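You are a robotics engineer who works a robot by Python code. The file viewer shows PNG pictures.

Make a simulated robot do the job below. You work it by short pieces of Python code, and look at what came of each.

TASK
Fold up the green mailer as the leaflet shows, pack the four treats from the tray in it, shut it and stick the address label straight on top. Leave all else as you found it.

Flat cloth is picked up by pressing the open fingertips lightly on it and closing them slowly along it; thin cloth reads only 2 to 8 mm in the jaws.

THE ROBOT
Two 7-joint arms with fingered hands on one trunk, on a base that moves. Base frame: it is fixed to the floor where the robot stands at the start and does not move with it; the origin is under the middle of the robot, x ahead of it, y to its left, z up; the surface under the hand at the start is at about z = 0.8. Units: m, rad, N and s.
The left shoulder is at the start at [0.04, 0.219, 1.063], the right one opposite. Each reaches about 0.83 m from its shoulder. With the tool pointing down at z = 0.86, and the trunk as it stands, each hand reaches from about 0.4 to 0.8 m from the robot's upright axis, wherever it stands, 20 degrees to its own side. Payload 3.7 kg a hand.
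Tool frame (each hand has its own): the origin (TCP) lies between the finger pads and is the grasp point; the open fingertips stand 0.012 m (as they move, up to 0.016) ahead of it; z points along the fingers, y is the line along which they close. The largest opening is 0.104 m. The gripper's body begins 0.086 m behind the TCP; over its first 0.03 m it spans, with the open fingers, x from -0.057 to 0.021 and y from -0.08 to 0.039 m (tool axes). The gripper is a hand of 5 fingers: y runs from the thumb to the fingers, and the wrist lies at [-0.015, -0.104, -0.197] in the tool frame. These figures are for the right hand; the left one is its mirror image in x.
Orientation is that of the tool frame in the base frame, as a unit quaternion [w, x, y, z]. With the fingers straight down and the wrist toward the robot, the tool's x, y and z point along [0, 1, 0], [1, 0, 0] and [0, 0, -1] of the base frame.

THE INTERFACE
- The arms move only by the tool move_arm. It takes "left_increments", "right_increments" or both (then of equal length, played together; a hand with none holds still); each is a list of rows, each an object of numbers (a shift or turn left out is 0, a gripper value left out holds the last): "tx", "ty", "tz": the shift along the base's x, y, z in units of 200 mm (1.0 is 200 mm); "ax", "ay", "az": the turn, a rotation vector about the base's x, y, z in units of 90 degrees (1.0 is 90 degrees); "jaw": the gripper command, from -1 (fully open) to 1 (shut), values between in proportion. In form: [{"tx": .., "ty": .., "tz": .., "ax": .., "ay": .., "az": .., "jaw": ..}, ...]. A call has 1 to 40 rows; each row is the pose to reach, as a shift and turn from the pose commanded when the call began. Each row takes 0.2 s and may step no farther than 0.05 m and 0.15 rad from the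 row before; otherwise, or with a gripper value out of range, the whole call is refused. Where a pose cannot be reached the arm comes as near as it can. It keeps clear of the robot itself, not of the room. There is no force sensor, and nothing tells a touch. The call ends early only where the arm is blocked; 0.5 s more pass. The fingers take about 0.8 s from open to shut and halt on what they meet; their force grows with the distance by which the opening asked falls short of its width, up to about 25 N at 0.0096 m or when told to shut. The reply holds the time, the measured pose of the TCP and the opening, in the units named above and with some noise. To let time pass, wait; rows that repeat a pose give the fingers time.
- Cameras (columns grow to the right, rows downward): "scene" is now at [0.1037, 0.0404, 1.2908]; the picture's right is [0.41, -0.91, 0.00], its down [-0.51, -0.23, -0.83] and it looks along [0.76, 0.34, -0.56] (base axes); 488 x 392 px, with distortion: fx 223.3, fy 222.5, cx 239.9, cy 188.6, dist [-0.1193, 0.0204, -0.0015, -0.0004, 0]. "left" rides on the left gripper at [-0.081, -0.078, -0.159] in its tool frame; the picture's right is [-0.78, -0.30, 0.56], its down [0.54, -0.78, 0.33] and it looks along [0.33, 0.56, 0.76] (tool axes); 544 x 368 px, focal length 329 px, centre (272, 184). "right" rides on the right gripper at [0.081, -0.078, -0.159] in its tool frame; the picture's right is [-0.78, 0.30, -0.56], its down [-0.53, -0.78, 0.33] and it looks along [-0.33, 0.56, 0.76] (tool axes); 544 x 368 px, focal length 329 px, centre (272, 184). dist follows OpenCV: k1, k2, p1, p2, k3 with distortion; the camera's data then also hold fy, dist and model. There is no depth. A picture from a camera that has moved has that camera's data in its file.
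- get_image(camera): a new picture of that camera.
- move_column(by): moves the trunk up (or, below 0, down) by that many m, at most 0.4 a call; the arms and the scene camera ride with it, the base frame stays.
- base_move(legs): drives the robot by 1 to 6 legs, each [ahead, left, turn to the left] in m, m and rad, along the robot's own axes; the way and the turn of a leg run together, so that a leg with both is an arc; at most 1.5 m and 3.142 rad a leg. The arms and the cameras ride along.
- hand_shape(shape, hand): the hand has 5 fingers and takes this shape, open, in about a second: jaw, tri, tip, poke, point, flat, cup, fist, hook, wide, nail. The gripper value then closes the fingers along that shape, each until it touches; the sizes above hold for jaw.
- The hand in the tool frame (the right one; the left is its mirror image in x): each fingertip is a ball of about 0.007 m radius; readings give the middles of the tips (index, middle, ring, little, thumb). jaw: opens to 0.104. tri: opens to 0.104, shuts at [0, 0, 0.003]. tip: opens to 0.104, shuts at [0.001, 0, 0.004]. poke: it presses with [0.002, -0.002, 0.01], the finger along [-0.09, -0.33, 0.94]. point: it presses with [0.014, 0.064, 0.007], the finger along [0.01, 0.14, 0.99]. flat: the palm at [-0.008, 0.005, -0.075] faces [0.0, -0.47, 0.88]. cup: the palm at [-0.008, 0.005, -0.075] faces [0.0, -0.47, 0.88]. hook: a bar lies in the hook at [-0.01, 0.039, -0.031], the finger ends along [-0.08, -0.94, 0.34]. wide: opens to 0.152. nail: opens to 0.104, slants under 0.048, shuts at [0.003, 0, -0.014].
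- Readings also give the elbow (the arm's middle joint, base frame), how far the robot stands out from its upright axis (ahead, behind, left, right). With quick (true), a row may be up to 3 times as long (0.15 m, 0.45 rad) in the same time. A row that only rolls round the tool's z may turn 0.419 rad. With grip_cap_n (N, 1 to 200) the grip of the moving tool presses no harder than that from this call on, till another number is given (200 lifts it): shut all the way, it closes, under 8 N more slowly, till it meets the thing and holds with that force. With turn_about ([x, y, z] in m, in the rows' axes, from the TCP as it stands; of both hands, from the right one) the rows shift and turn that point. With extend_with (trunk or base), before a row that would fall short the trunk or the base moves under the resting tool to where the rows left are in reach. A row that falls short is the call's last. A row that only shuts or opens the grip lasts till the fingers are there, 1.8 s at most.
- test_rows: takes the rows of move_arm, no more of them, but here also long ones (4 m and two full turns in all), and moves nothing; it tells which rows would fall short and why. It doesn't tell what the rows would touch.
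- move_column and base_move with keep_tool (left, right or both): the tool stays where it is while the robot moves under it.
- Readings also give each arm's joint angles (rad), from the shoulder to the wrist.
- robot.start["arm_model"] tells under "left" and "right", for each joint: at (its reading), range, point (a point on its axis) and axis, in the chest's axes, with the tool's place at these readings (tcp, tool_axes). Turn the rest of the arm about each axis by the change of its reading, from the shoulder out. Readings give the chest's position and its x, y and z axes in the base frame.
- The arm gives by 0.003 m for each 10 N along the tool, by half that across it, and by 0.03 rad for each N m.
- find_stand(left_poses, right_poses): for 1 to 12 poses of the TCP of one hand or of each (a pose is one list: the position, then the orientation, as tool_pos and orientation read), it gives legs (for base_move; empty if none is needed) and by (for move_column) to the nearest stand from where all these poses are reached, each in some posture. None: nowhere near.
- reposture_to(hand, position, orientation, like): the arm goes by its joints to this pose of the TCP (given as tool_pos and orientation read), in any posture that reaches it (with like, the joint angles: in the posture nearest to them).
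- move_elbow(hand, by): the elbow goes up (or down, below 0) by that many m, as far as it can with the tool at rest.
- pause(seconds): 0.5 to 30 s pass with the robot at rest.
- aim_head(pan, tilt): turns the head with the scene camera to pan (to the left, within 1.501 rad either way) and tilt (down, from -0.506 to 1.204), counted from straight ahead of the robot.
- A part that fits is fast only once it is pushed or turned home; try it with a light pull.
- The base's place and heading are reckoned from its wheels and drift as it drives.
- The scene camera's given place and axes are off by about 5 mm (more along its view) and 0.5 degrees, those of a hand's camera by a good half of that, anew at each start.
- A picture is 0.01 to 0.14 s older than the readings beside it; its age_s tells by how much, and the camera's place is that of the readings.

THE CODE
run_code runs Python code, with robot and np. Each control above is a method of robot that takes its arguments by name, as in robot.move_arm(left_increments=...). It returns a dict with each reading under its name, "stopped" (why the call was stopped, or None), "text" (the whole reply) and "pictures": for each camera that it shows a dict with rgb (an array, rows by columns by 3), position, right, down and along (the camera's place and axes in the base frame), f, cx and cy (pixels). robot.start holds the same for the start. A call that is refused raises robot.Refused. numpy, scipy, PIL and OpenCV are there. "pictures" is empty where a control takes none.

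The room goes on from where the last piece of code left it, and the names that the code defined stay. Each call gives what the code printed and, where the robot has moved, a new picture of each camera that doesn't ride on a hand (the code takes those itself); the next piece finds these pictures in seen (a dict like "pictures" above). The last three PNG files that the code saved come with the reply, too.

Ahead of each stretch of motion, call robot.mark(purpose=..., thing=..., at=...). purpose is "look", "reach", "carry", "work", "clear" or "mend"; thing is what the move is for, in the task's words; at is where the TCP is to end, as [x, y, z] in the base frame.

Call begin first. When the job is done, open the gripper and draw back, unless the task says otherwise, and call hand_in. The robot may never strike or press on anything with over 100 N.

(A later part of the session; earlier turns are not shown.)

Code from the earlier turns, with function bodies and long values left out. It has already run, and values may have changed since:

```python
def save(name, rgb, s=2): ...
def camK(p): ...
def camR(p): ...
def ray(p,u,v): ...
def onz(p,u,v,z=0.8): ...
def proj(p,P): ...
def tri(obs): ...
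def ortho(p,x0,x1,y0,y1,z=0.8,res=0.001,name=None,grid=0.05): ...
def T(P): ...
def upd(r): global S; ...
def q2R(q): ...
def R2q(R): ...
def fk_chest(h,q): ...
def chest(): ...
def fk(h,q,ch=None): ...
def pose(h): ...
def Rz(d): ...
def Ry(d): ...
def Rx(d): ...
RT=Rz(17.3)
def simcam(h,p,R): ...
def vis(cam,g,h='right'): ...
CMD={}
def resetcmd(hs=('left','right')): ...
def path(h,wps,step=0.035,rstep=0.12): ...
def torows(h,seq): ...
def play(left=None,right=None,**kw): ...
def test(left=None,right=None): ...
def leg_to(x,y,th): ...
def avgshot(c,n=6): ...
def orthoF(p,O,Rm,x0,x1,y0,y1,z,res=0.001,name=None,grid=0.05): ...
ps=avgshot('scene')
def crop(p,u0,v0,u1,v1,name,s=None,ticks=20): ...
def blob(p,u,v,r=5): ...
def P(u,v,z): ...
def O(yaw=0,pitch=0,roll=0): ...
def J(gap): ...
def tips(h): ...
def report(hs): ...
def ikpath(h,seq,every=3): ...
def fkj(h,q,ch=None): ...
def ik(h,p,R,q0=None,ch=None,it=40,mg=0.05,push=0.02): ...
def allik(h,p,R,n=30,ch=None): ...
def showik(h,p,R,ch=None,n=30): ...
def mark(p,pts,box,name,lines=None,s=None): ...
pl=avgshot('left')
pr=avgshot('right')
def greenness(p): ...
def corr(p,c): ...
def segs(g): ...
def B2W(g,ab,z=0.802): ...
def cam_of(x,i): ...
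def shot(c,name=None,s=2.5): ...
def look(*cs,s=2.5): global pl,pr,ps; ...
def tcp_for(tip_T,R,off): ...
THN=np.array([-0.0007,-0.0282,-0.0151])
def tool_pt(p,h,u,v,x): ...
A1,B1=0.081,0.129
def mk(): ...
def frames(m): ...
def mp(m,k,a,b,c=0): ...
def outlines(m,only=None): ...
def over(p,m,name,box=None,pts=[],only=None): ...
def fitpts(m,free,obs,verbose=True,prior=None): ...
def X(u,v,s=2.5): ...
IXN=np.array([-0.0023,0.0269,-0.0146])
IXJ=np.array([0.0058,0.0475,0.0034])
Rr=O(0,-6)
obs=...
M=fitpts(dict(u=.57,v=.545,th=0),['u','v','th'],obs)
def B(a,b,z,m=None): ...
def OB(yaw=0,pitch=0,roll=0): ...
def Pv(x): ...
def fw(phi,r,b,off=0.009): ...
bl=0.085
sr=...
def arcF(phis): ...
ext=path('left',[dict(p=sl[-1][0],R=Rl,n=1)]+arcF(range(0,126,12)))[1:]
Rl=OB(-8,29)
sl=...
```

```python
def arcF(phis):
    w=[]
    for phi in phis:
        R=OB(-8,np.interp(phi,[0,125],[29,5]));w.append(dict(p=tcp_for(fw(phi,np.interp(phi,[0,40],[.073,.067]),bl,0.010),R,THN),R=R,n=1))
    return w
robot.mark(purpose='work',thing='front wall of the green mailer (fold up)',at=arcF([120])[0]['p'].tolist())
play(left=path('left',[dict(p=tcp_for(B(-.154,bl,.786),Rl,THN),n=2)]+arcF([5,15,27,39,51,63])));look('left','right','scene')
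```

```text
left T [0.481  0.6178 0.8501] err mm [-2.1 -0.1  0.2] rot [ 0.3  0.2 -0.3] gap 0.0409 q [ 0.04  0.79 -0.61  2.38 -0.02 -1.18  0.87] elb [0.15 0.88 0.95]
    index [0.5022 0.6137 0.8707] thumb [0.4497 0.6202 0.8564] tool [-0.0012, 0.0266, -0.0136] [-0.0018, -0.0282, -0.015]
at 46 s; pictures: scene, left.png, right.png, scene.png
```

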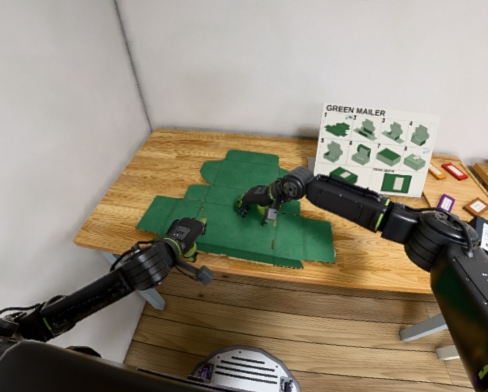

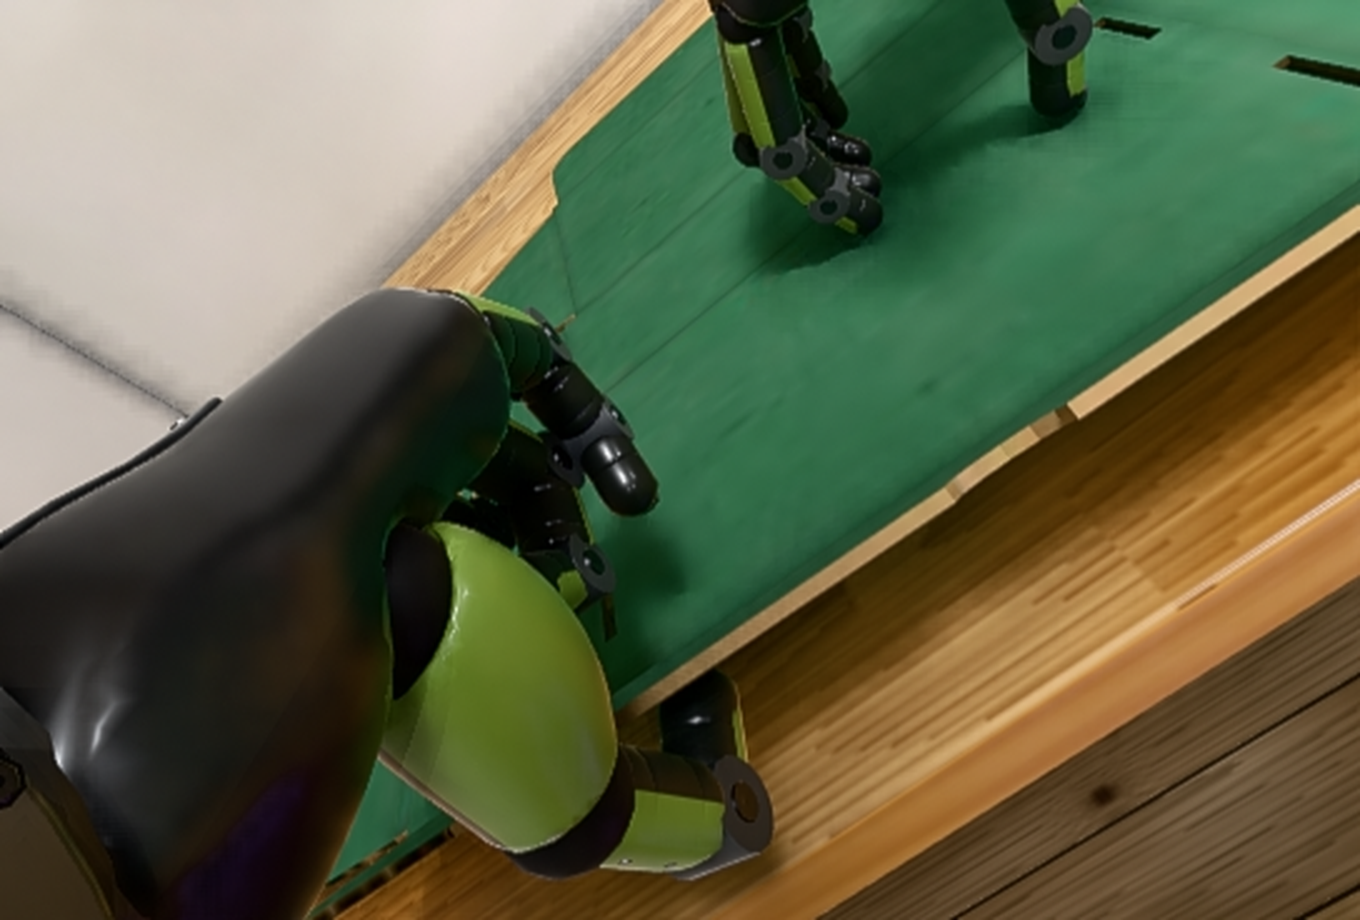

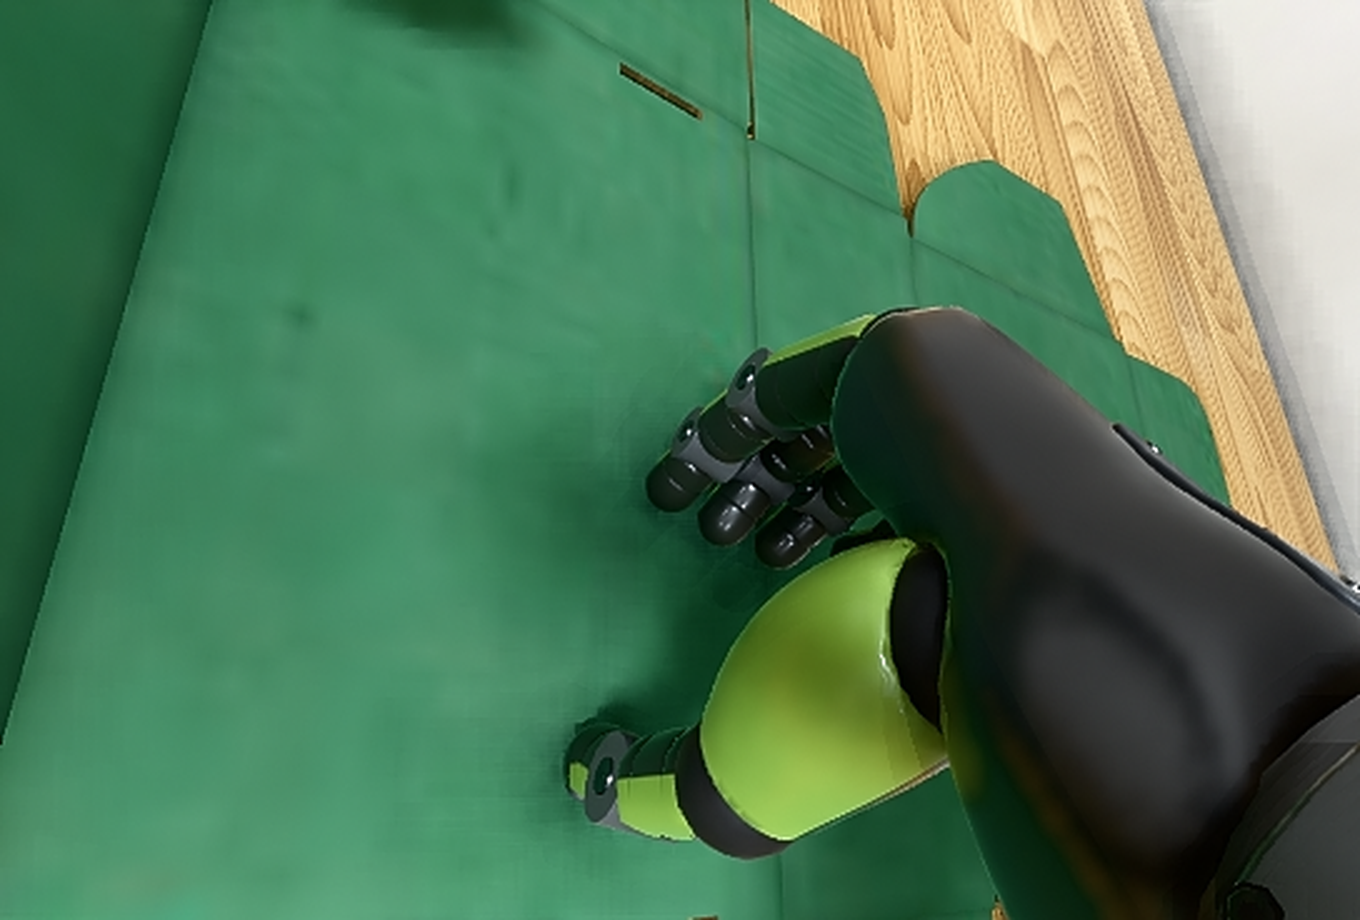

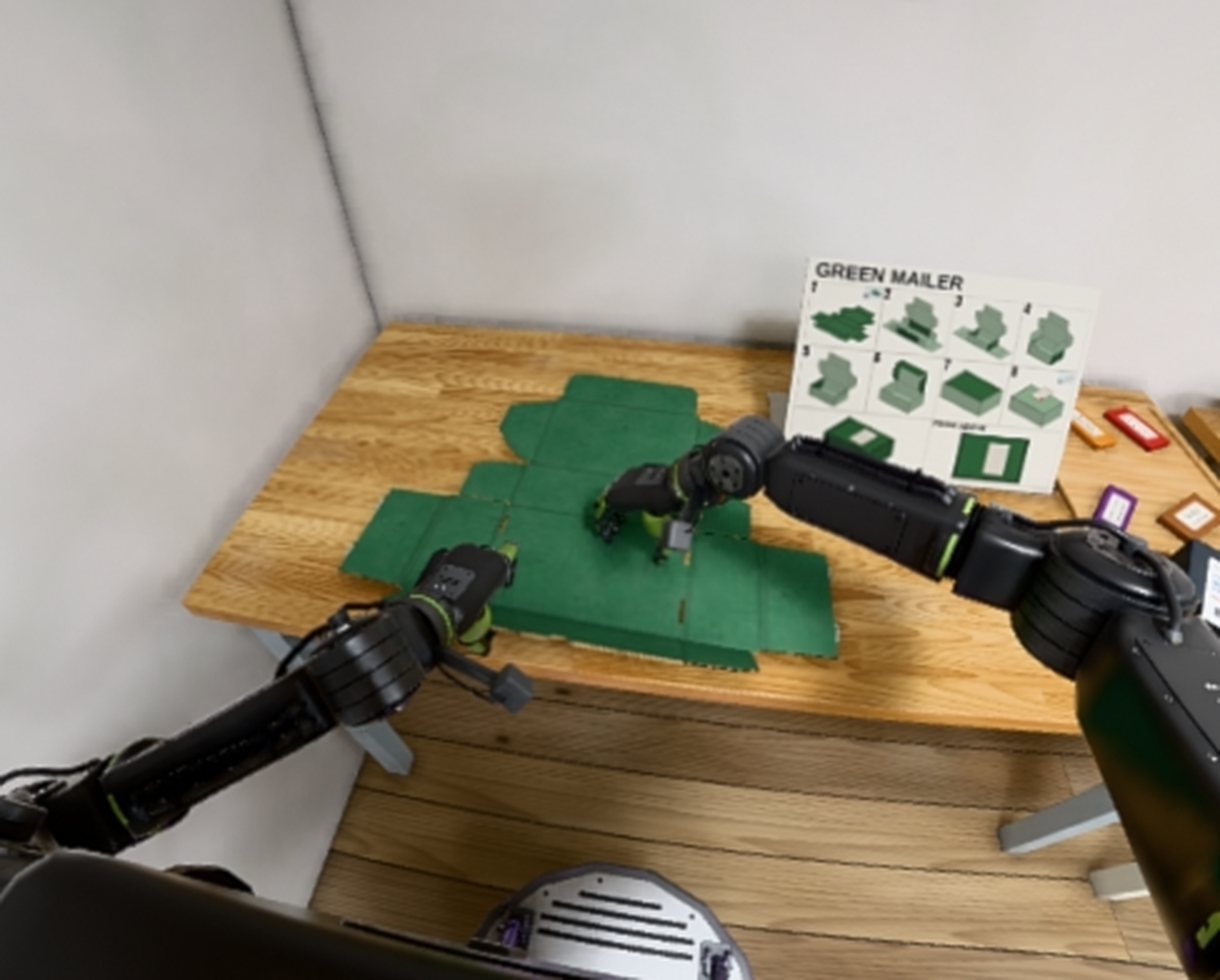

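```python
obs=[(pr,'base',.0432,.1226,*X(660,91)),(pr,'base',.083,.127,*X(751,136)),(pr,'B',.1655,.1255,*X(908,218)),(pr,'base',(-A1,-.1),(-A1,.1),*X(210,5)),(pr,'base',(-A1,-.1),(-A1,.1),*X(5,735)),
     (pl,'base',.0432,-.1226,*X(1128,27)),(pl,'base',-.0265,-.1226,*X(1282,63)),(pl,'F',-.1643,-.011,*X(1075,409)),(pl,'F',-.1643,.011,*X(950,491)),(pl,'F',(-.1643,-.1),(-.1643,.1),*X(1355,218)),
     (ps,'base',-.0432,-.1226,*X(682,611)),(ps,'base',.0432,.1226,*X(504,524)),(ps,'Ir',-.075,-.2988,*X(836,656)),(ps,'Il',-.075,.2988,*X(341,571)),(ps,'Il',.075,.2988,*X(388,490))]
M2=fitpts(M,['u','v','th','F','roll','tilt','z','Sl','Sr'],obs);over(pl,M2,'a');over(ps,M2,'b',(120,130,350,290));report(['right'])
```

```text
{'u': 0.5822, 'v': 0.5416, 'th': -2.0836, 'F': 44.5832, 'roll': 1.1318, 'tilt': 1.4655, 'z': 0.8069, 'Sl': -0.4469, 'Sr': 3.4504} [ 0.1  0.2  0.3 -1.5 -1.2  0.9 -0.2  0.6 -1.  -1.2  0.   1.  -0.8 -0.   1.2 -0.3  0.1 -0.3  0.2 -0.  -0.1 -0.4 -0.2  0.6 -0.1  2.4 -1. ]
right T [0.6107 0.4865 0.8206] err mm [2.  3.7 9.6] rot [-0.2 -0.2  0.1] gap 0.0555 q [ 1.2   0.3  -1.53  1.29  1.37 -0.77 -0.2 ] elb [0.41 0.15 1.07]
    index [0.6201 0.5209 0.8169] thumb [0.5979 0.4541 0.8178] tool [0.0056, 0.0352, 0.0036] [-0.0017, -0.0348, 0.0029]
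at 46 s; pictures: a.png, b.png
```

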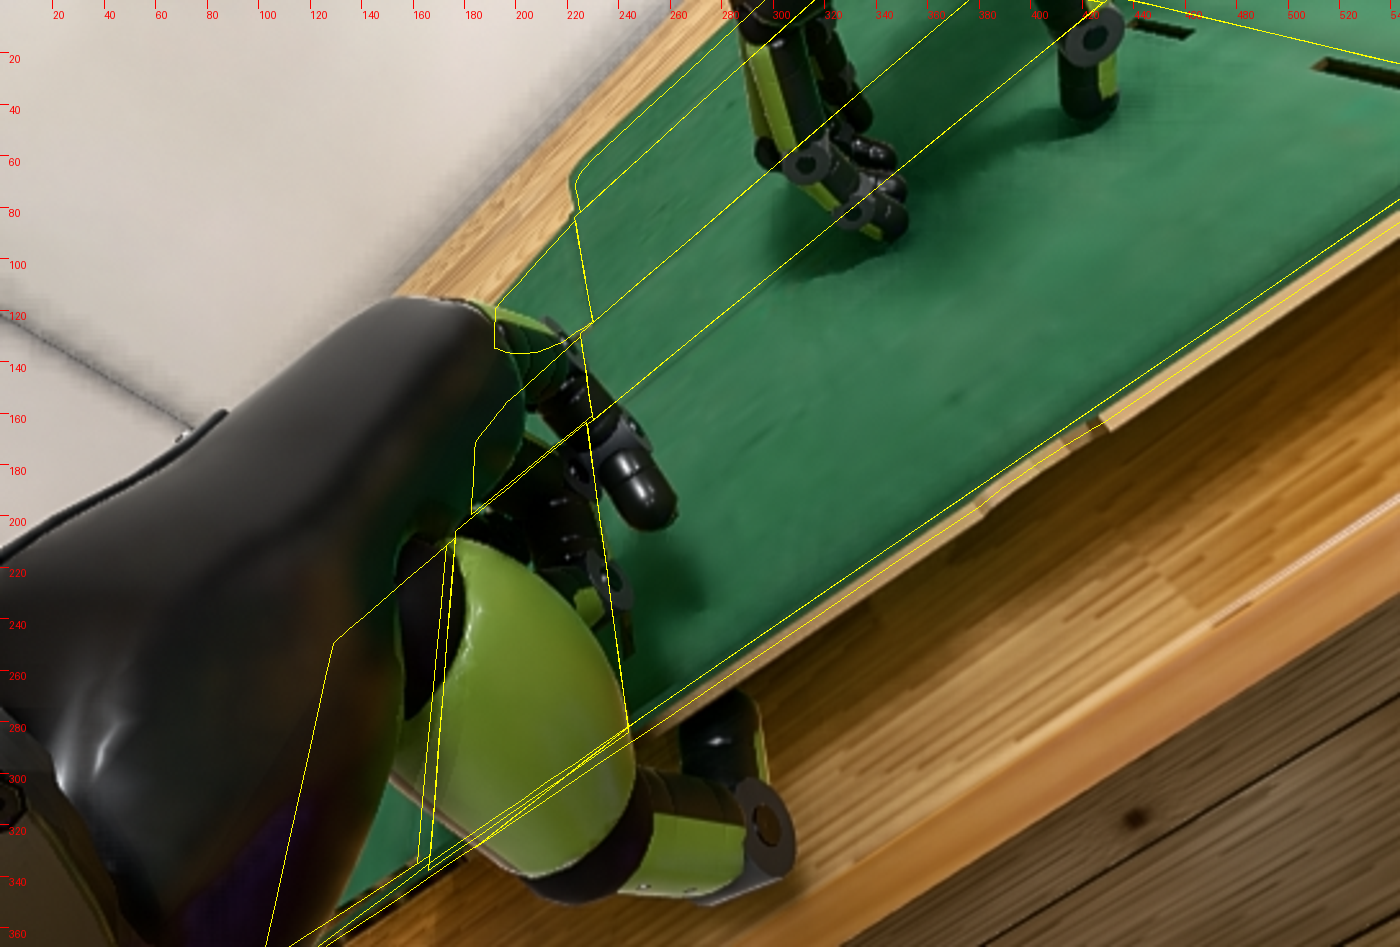

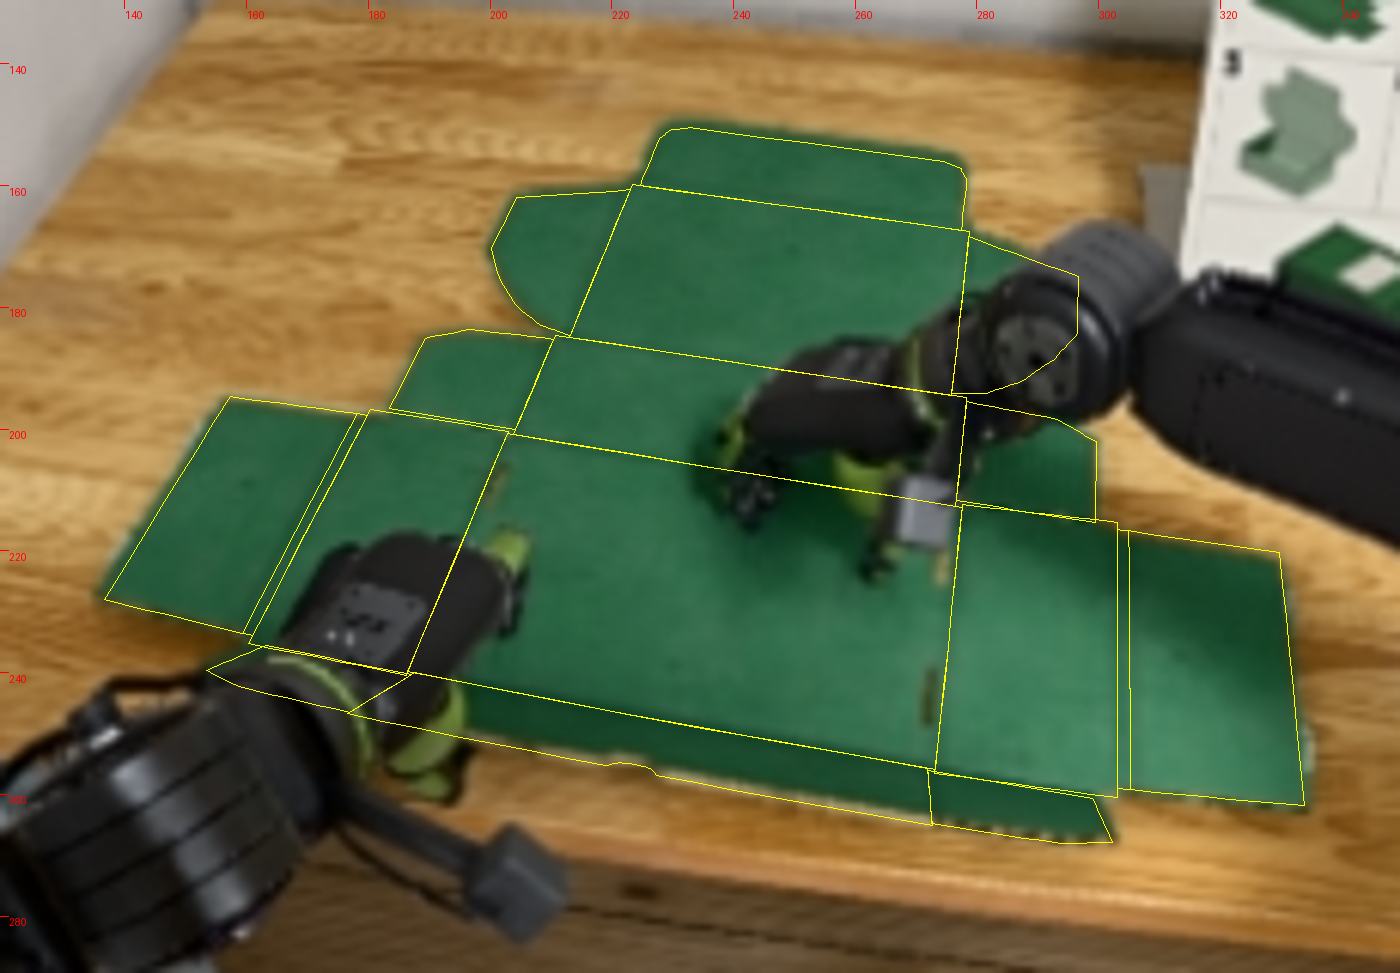

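```python
M0=dict(M)
sr=path('right',[dict(p=CMD['right']['p']+[0,0,-0.007],n=2)])
play(right=sr)
M=dict(u=0.582,v=0.541,th=-2.0)
def arcF(phis,bl=0.08):
    w=[]
    for phi in phis:
        R=OB(-8,np.interp(phi,[0,125],[29,5]));w.append(dict(p=tcp_for(fw(phi,.069,bl,0.010),R,THN),R=R,n=1))
    return w
play(left=path('left',arcF([62,72,82,92])));report(['right']);look('left','right','scene')
```

```text
right T [0.6112 0.4859 0.8159] err mm [ 2.5  3.1 11.9] rot [-0.3 -0.1  0.5] gap 0.0551 q [ 1.19  0.29 -1.53  1.27  1.37 -0.77 -0.22] elb [0.41 0.15 1.07]
    index [0.6193 0.5202 0.8122] thumb [0.5975 0.4522 0.8141] tool [0.0065, 0.0346, 0.0035] [-0.0012, -0.0364, 0.0019]
left T [0.5253 0.6188 0.8632] err mm [-1.3 -0.6  2.2] rot [ 0.2 -0.  -0. ] gap 0.041 q [ 0.28  0.76 -0.61  2.25  0.26 -1.25  0.74] elb [0.21 0.87 0.96]
    index [0.5481 0.6135 0.8817] thumb [0.4946 0.6191 0.8729] tool [-0.0012, 0.0266, -0.0136] [-0.005, -0.0278, -0.0155]
right T [0.6121 0.4854 0.8144] err mm [ 3.5  2.6 10.4] rot [ 0.  -0.3  0.3] gap 0.0553 q [ 1.19  0.29 -1.53  1.27  1.37 -0.76 -0.22] elb [0.41 0.15 1.07]
    index [0.6211 0.5202 0.8105] thumb [0.5976 0.4536 0.8112] tool [0.006, 0.0354, 0.004] [0.0003, -0.035, 0.0031]
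at 49 s; pictures: scene, left.png, right.png, scene.png
```

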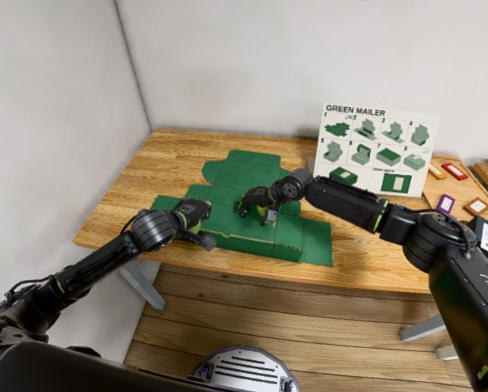

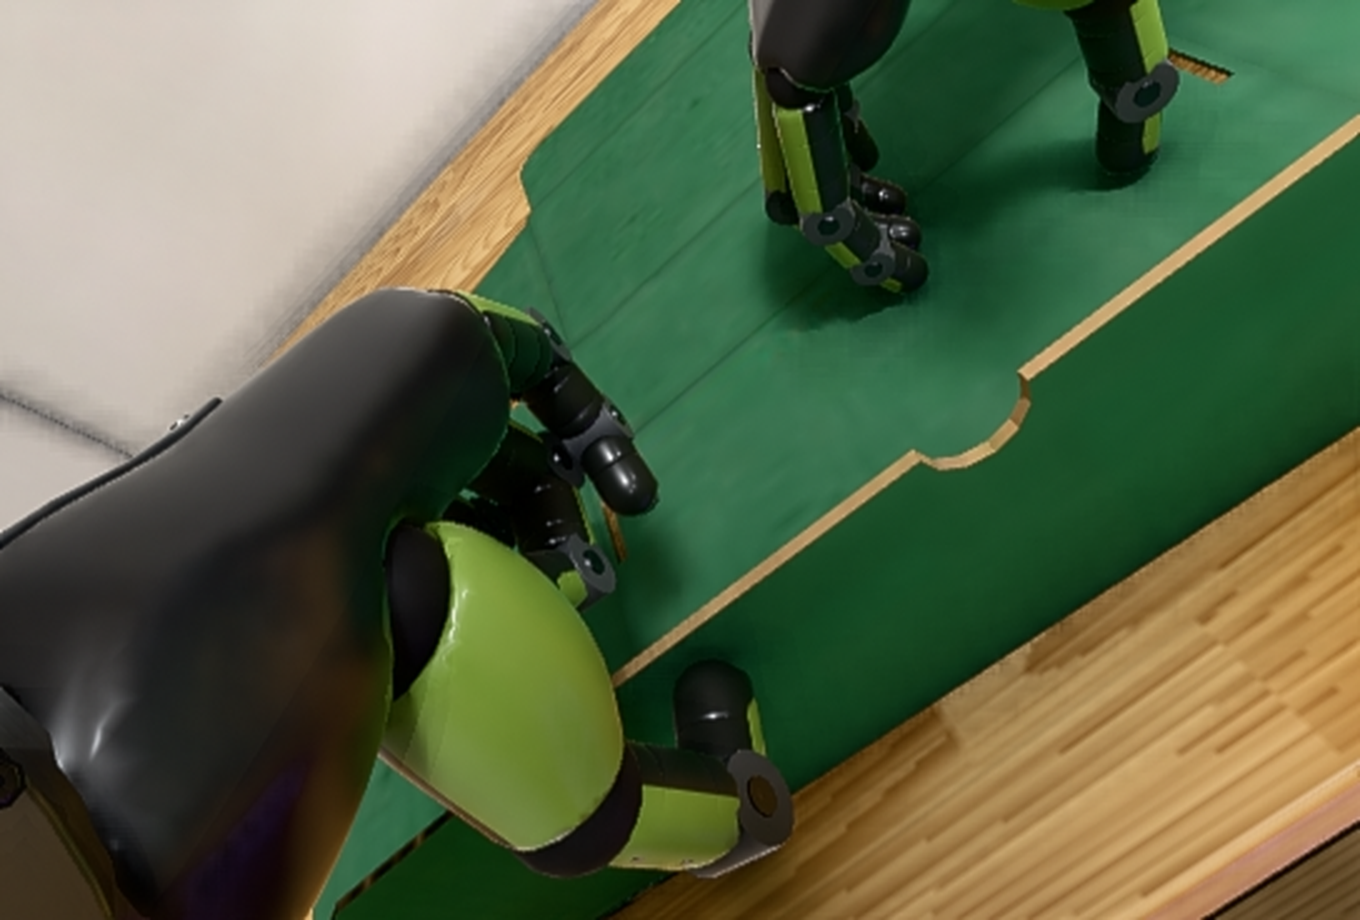

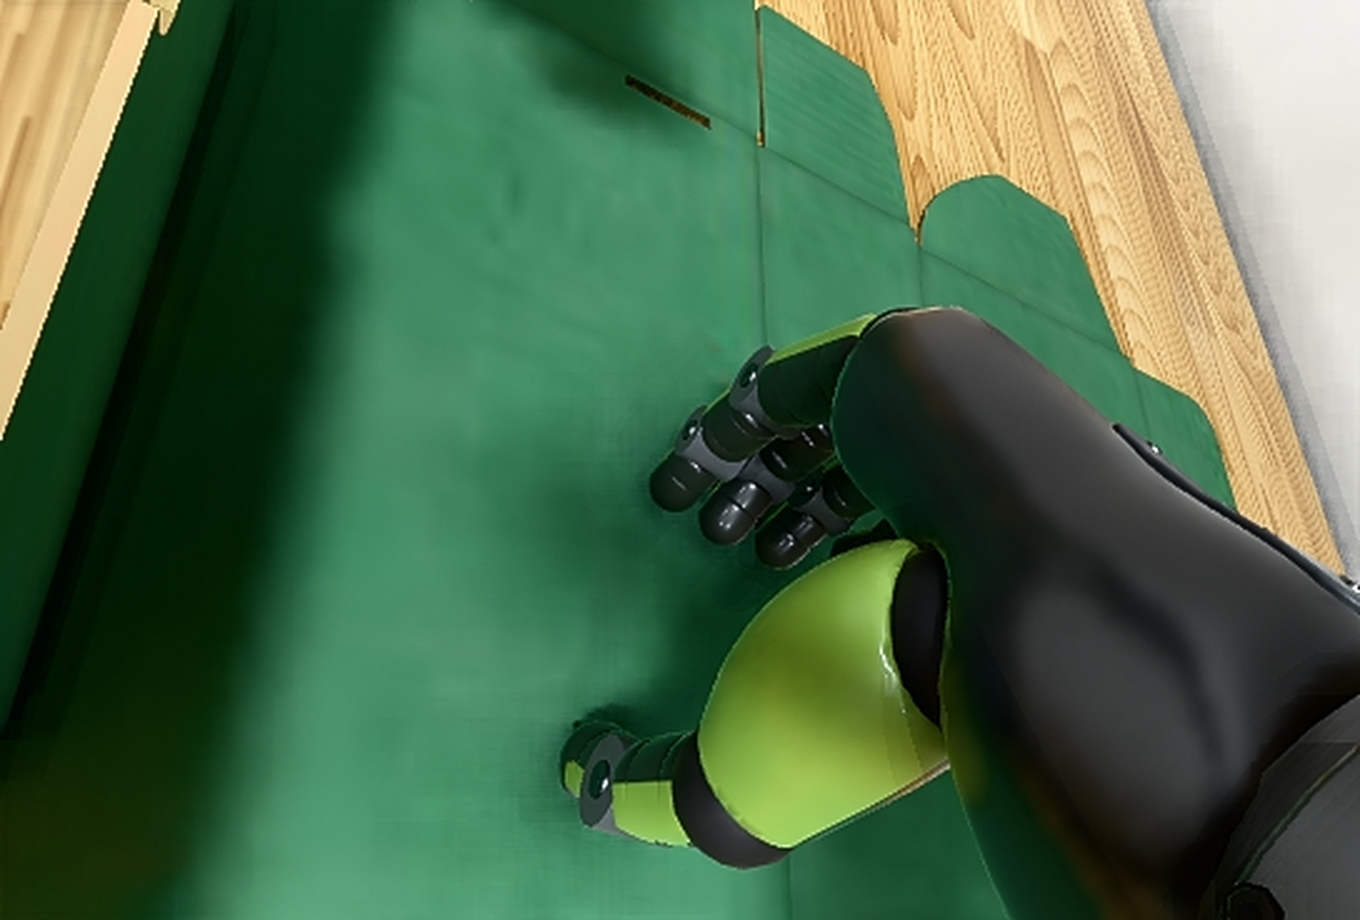

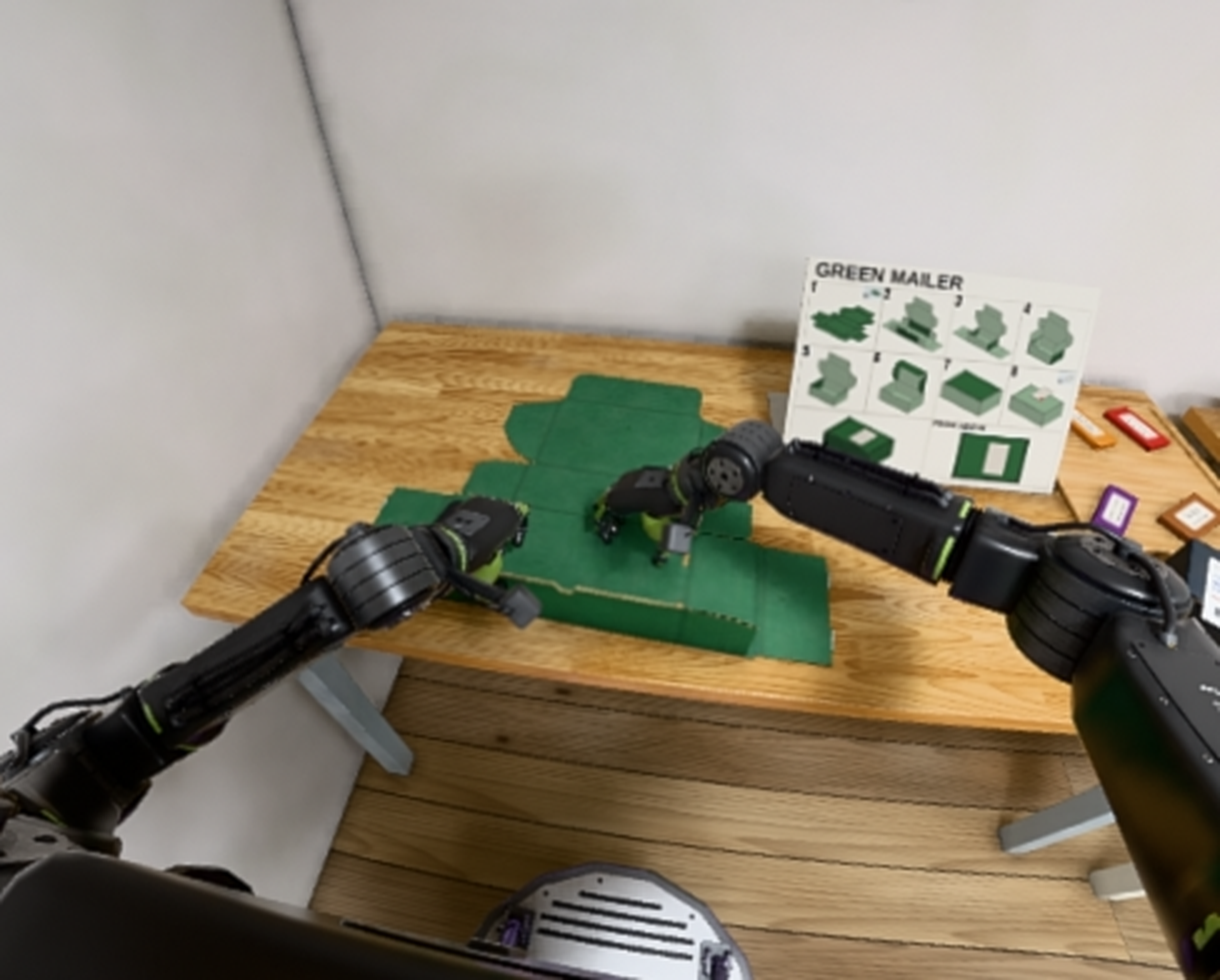

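```python
M=dict(u=0.585,v=0.540,th=-3.3)
play(left=path('left',arcF([103,114,125])));look('left','right','scene')
```

```text
left T [0.5682 0.6158 0.854 ] err mm [-0.8 -1.9  3.3] rot [-0.1  0.1 -0.2] gap 0.041 q [ 0.46  0.69 -0.65  2.03  0.44 -1.29  0.63] elb [0.26 0.85 0.96]
    index [0.5928 0.6096 0.8698] thumb [0.5388 0.6167 0.8671] tool [-0.0012, 0.0266, -0.0136] [-0.005, -0.0278, -0.0155]
at 50 s; pictures: scene, left.png, right.png, scene.png
```

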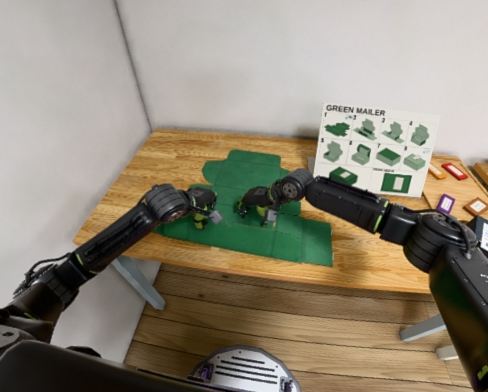

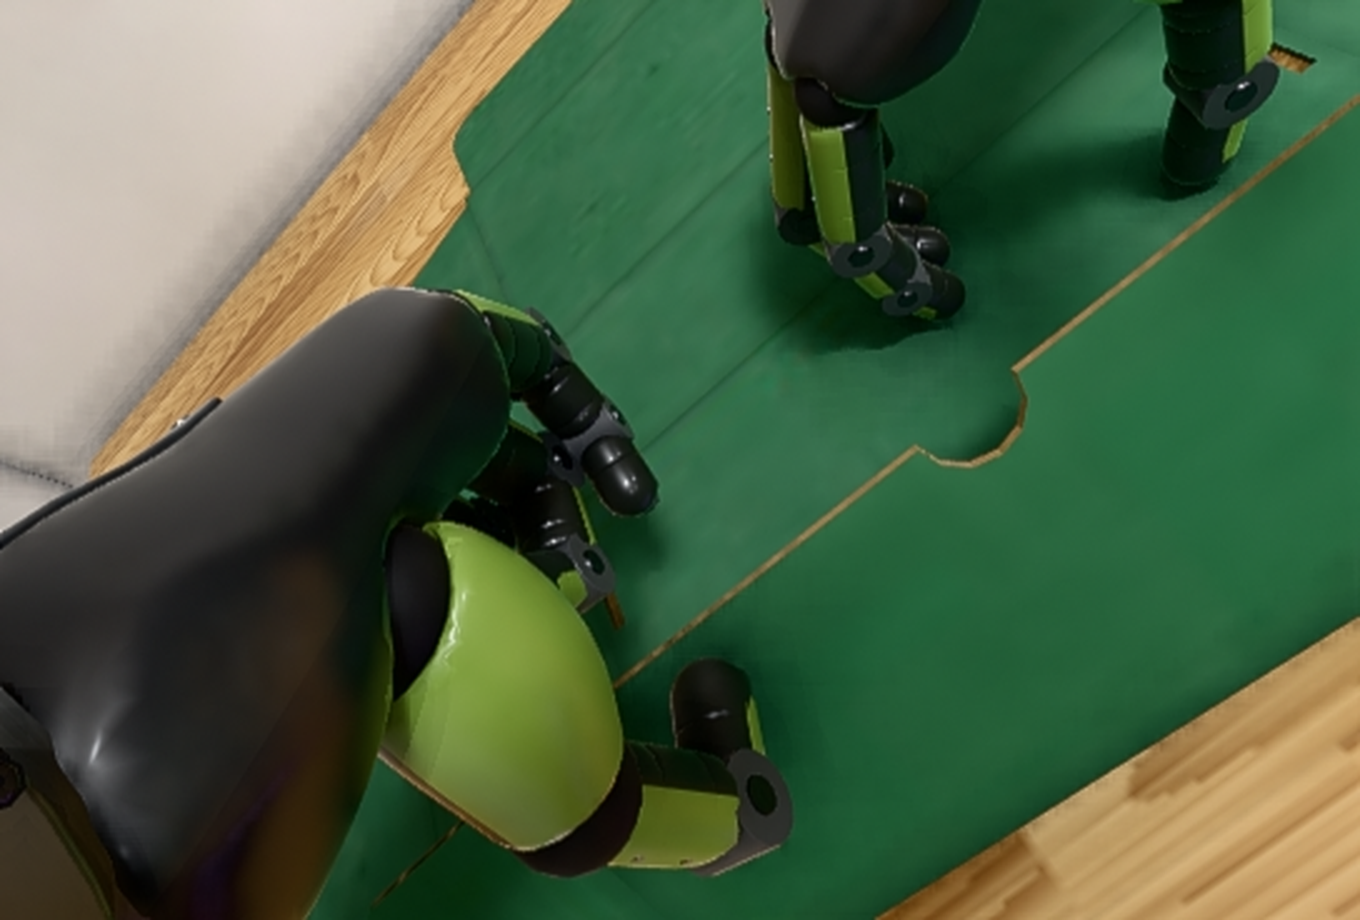

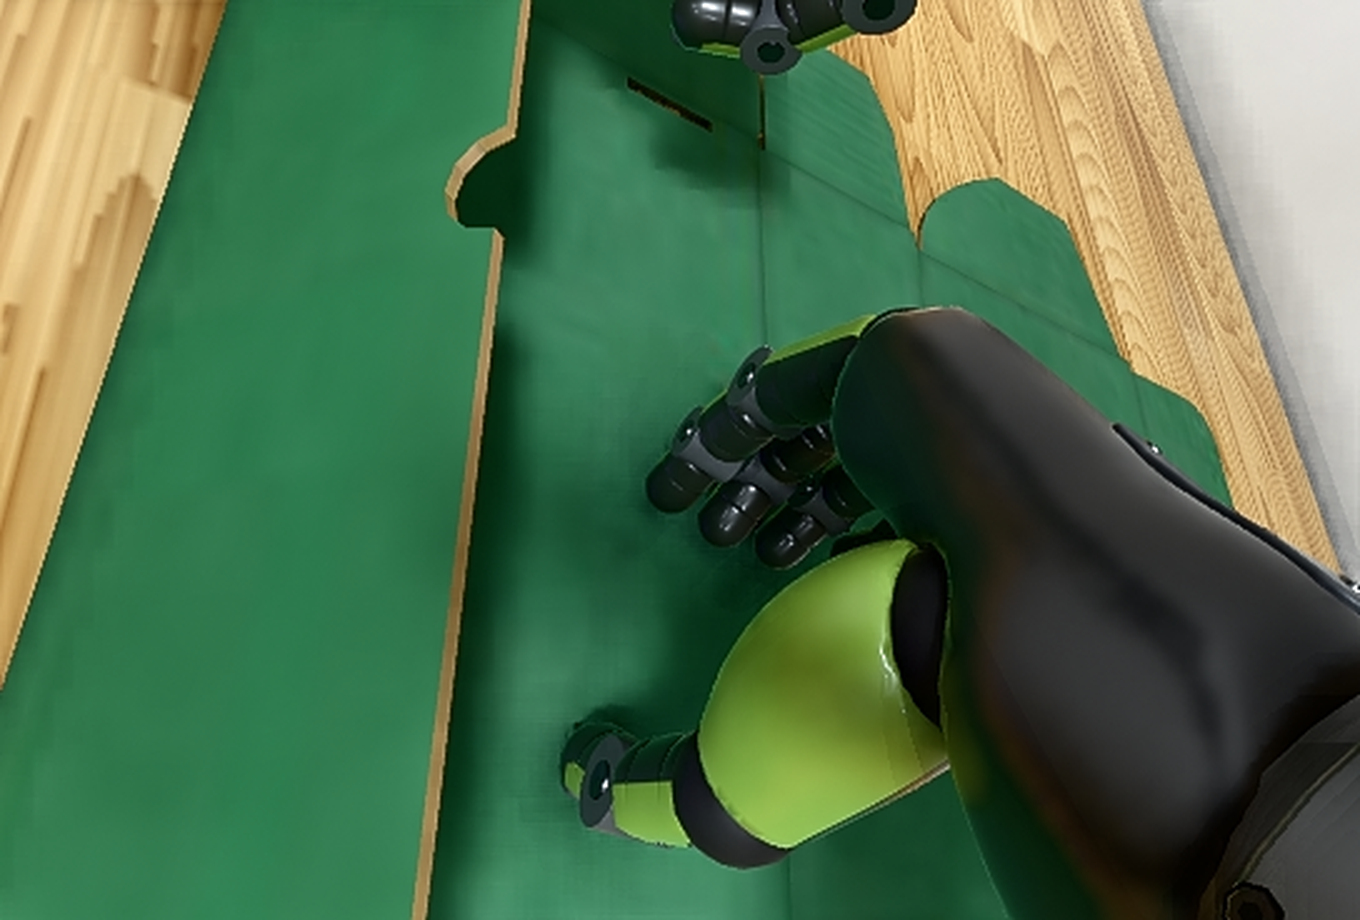

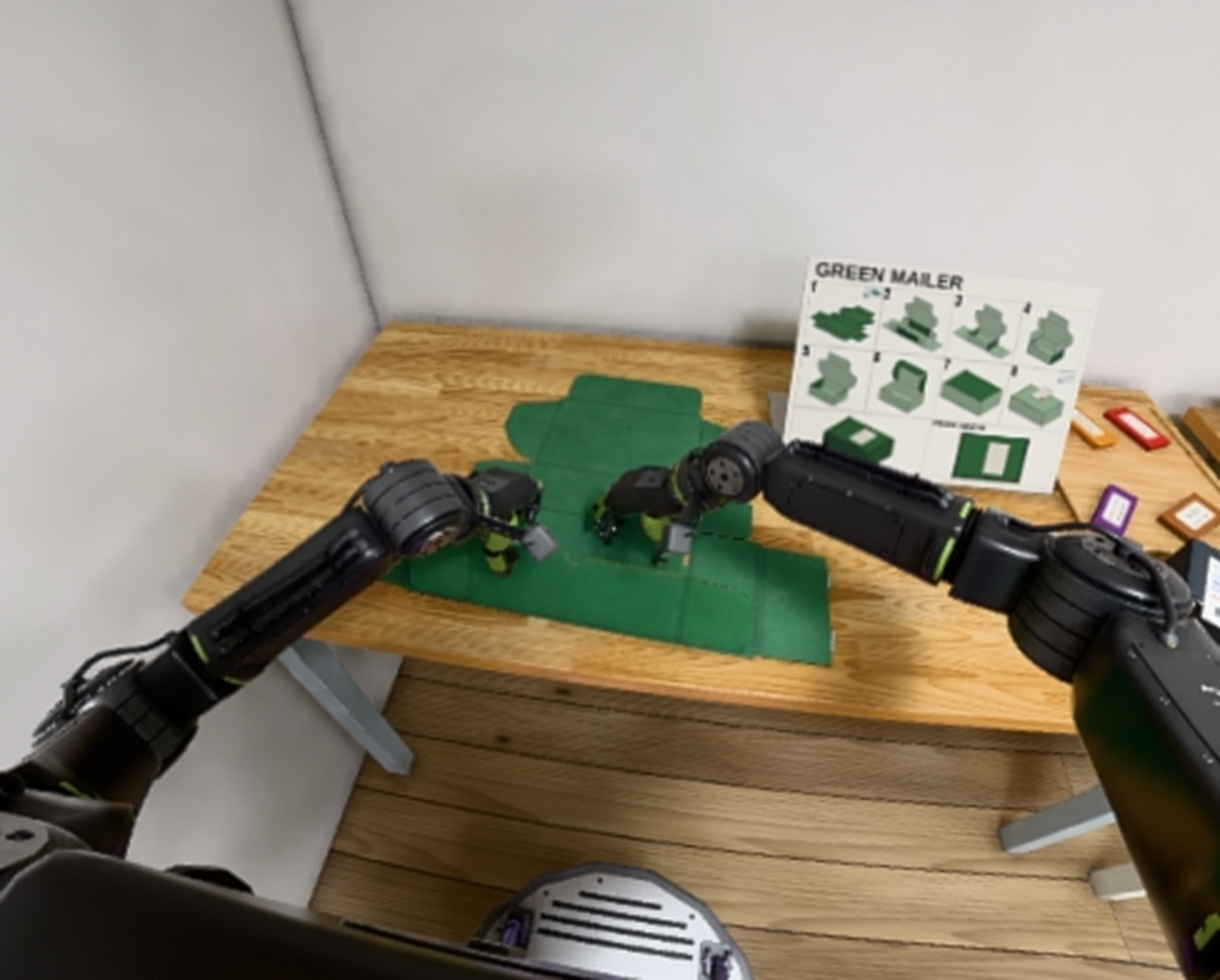

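```python
obs=[(pr,'base',.0432,.1226,*X(669,104)),(pr,'base',.083,.127,*X(762,146)),(pr,'B',.1655,.1255,*X(917,235)),(pl,'base',.0265,-.1226,*X(1305,64)),(pl,'L',.323,.1165,*X(467,197)),
     (pl,'F',-.1643,-.011,*X(1016,369)),(pl,'F',-.1643,.011,*X(916,450)),(pr,'F',-.1643,-.011,*X(499,234)),(pr,'F',-.1643,.011,*X(511,133)),(ps,'Ir',-.075,-.2988,*X(830,665))]
M=fitpts(dict(M,F=120),['u','v','th','F'],obs)
play(left=path('left',arcF([112,99,87,76])));look('left','right','scene')
```

```text
{'u': 0.5819, 'v': 0.5429, 'th': -3.5814, 'F': 126.723} [-0.6 -1.2 -1.1 -1.5 -1.  -1.6  4.5  0.1  0.9  1.4 -1.5 -2.3 -0.2 -4.   1.  -1.9  1.  -2.3 -0.2  0.4]
left T [0.5104 0.6231 0.8604] err mm [ 0.1 -0.8  2.5] rot [-0.   0.   0.2] gap 0.0401 q [ 0.18  0.82 -0.59  2.3   0.2  -1.16  0.78] elb [0.18 0.88 0.96]
    index [0.5321 0.6175 0.8802] thumb [0.4795 0.6269 0.8672] tool [-0.0012, 0.0266, -0.0136] [-0.0024, -0.0284, -0.0143]
at 51 s; pictures: scene, left.png, right.png, scene.png
```

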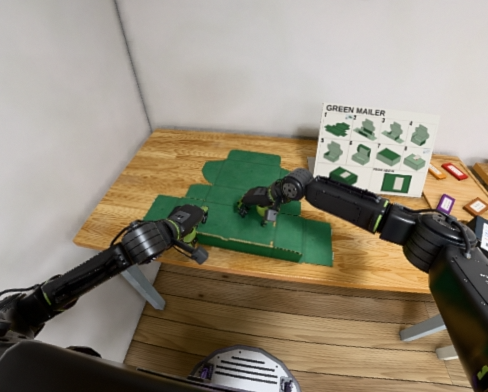

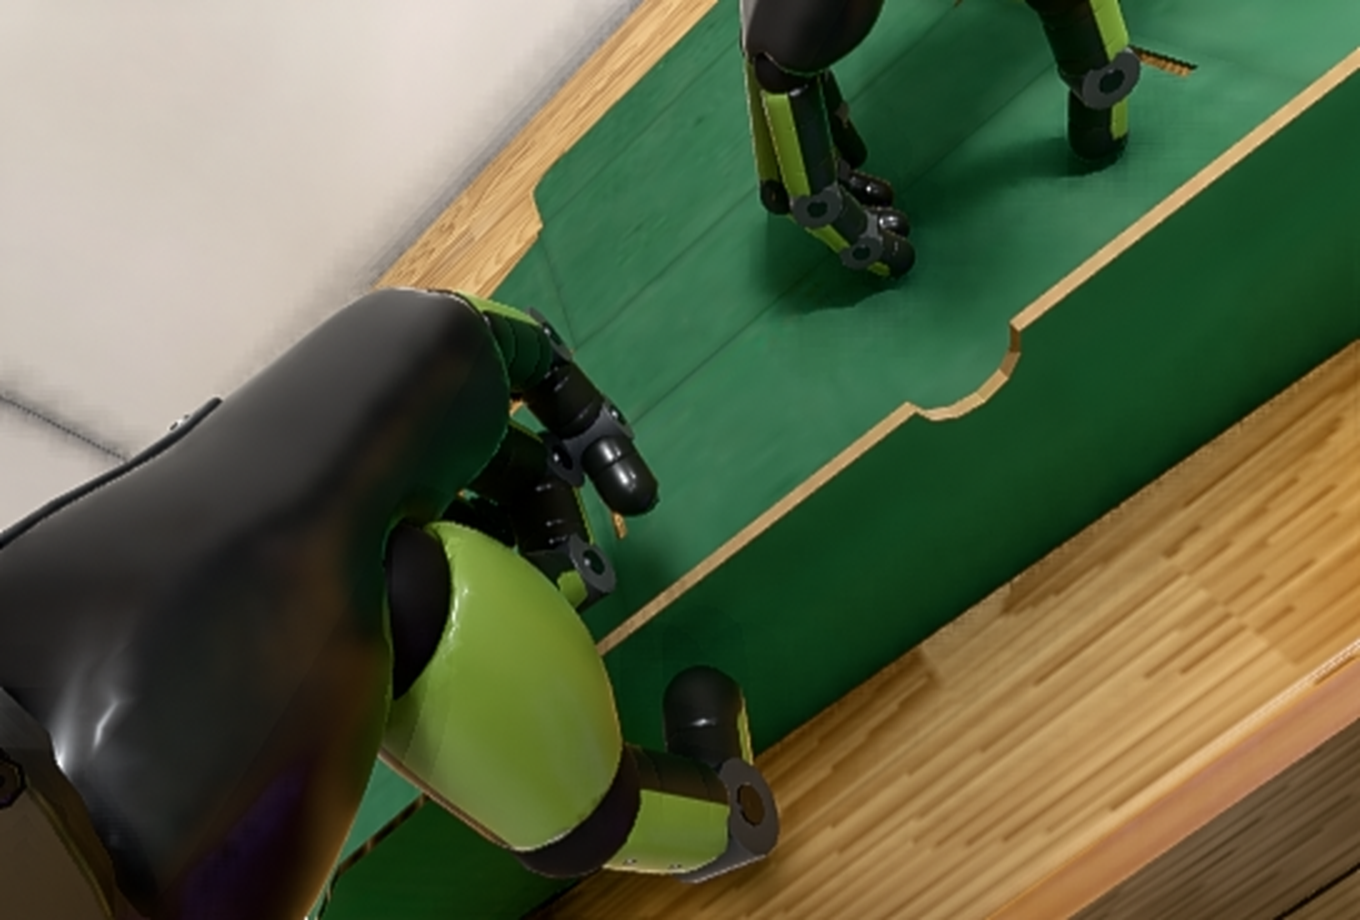

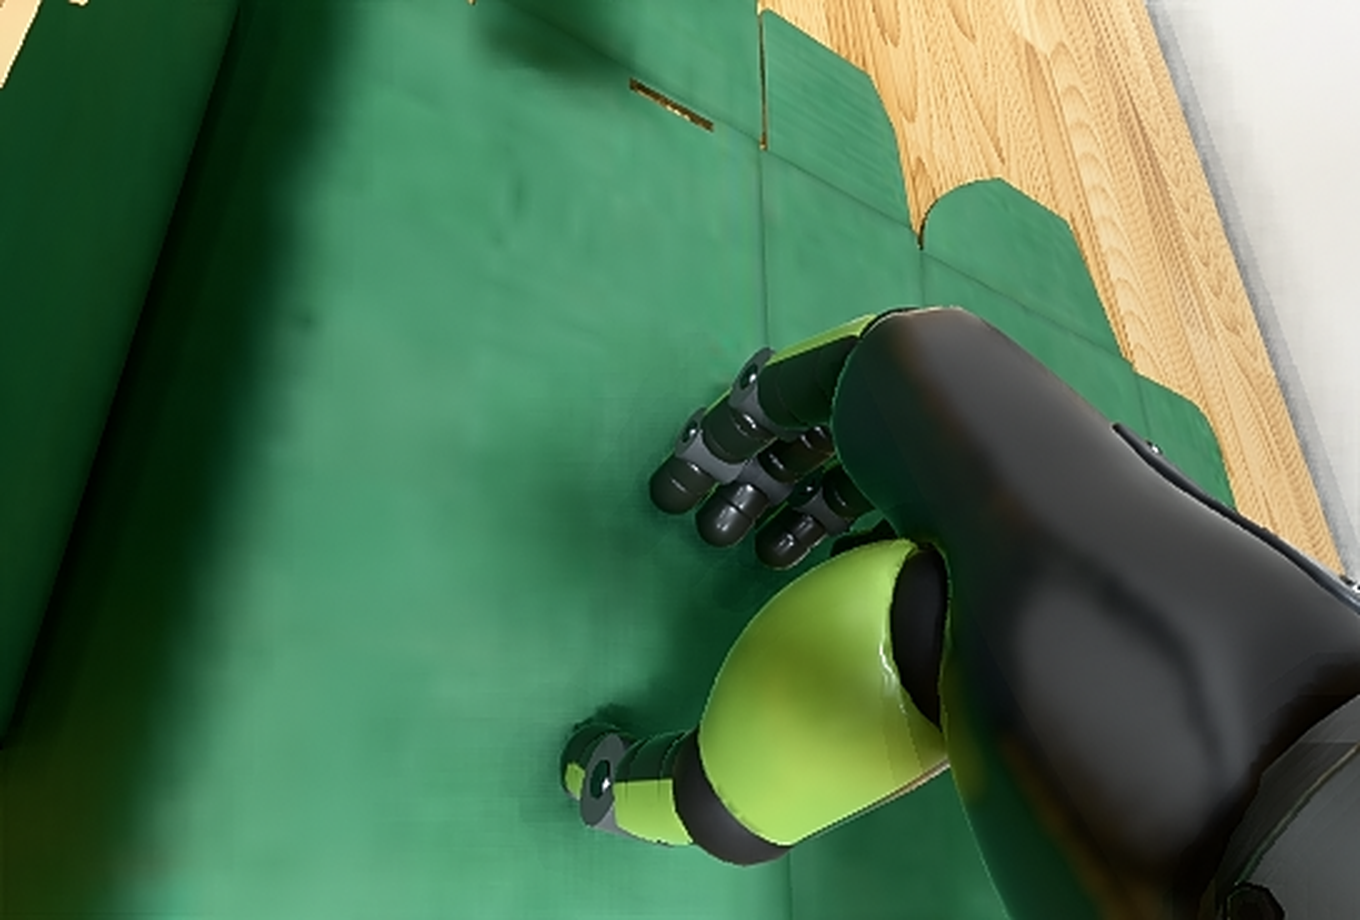

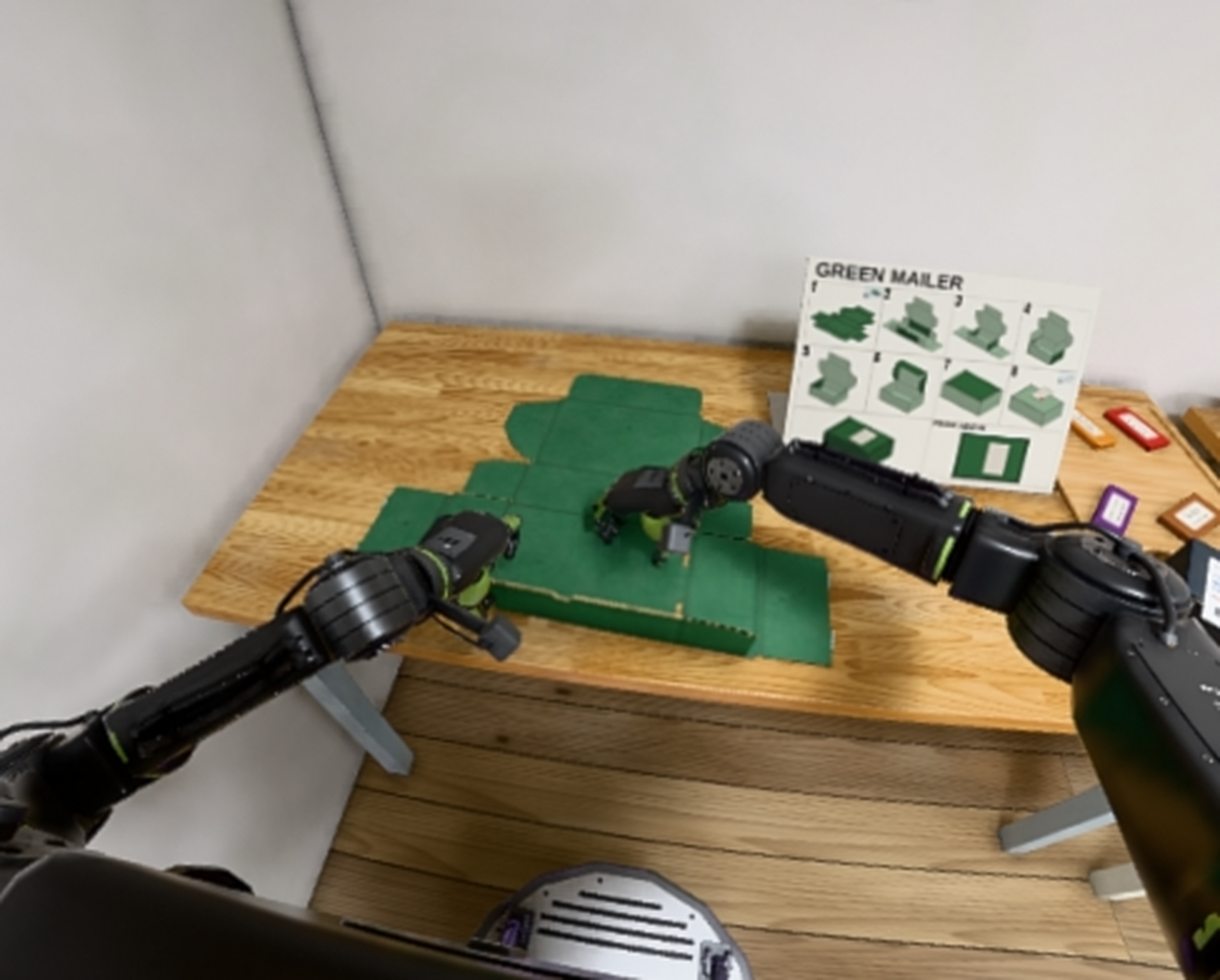

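```python
obs=[(pl,'F',-.1643,-.011,*X(1016,324)),(pl,'F',-.1643,.011,*X(911,406)),(pl,'F',(-.1643,-.1),(-.1643,.1),*X(1355,60)),(ps,'F',-.1643,-.1255,*X(683,617))]
M=fitpts(dict(M,F=85),['F'],obs);over(pl,M,'a')
```

```text
{'F': 81.0486} [-1.7  1.6 -1.1  1.1 -0.1  0.1  0.3]
at 51 s; pictures: a.png
```

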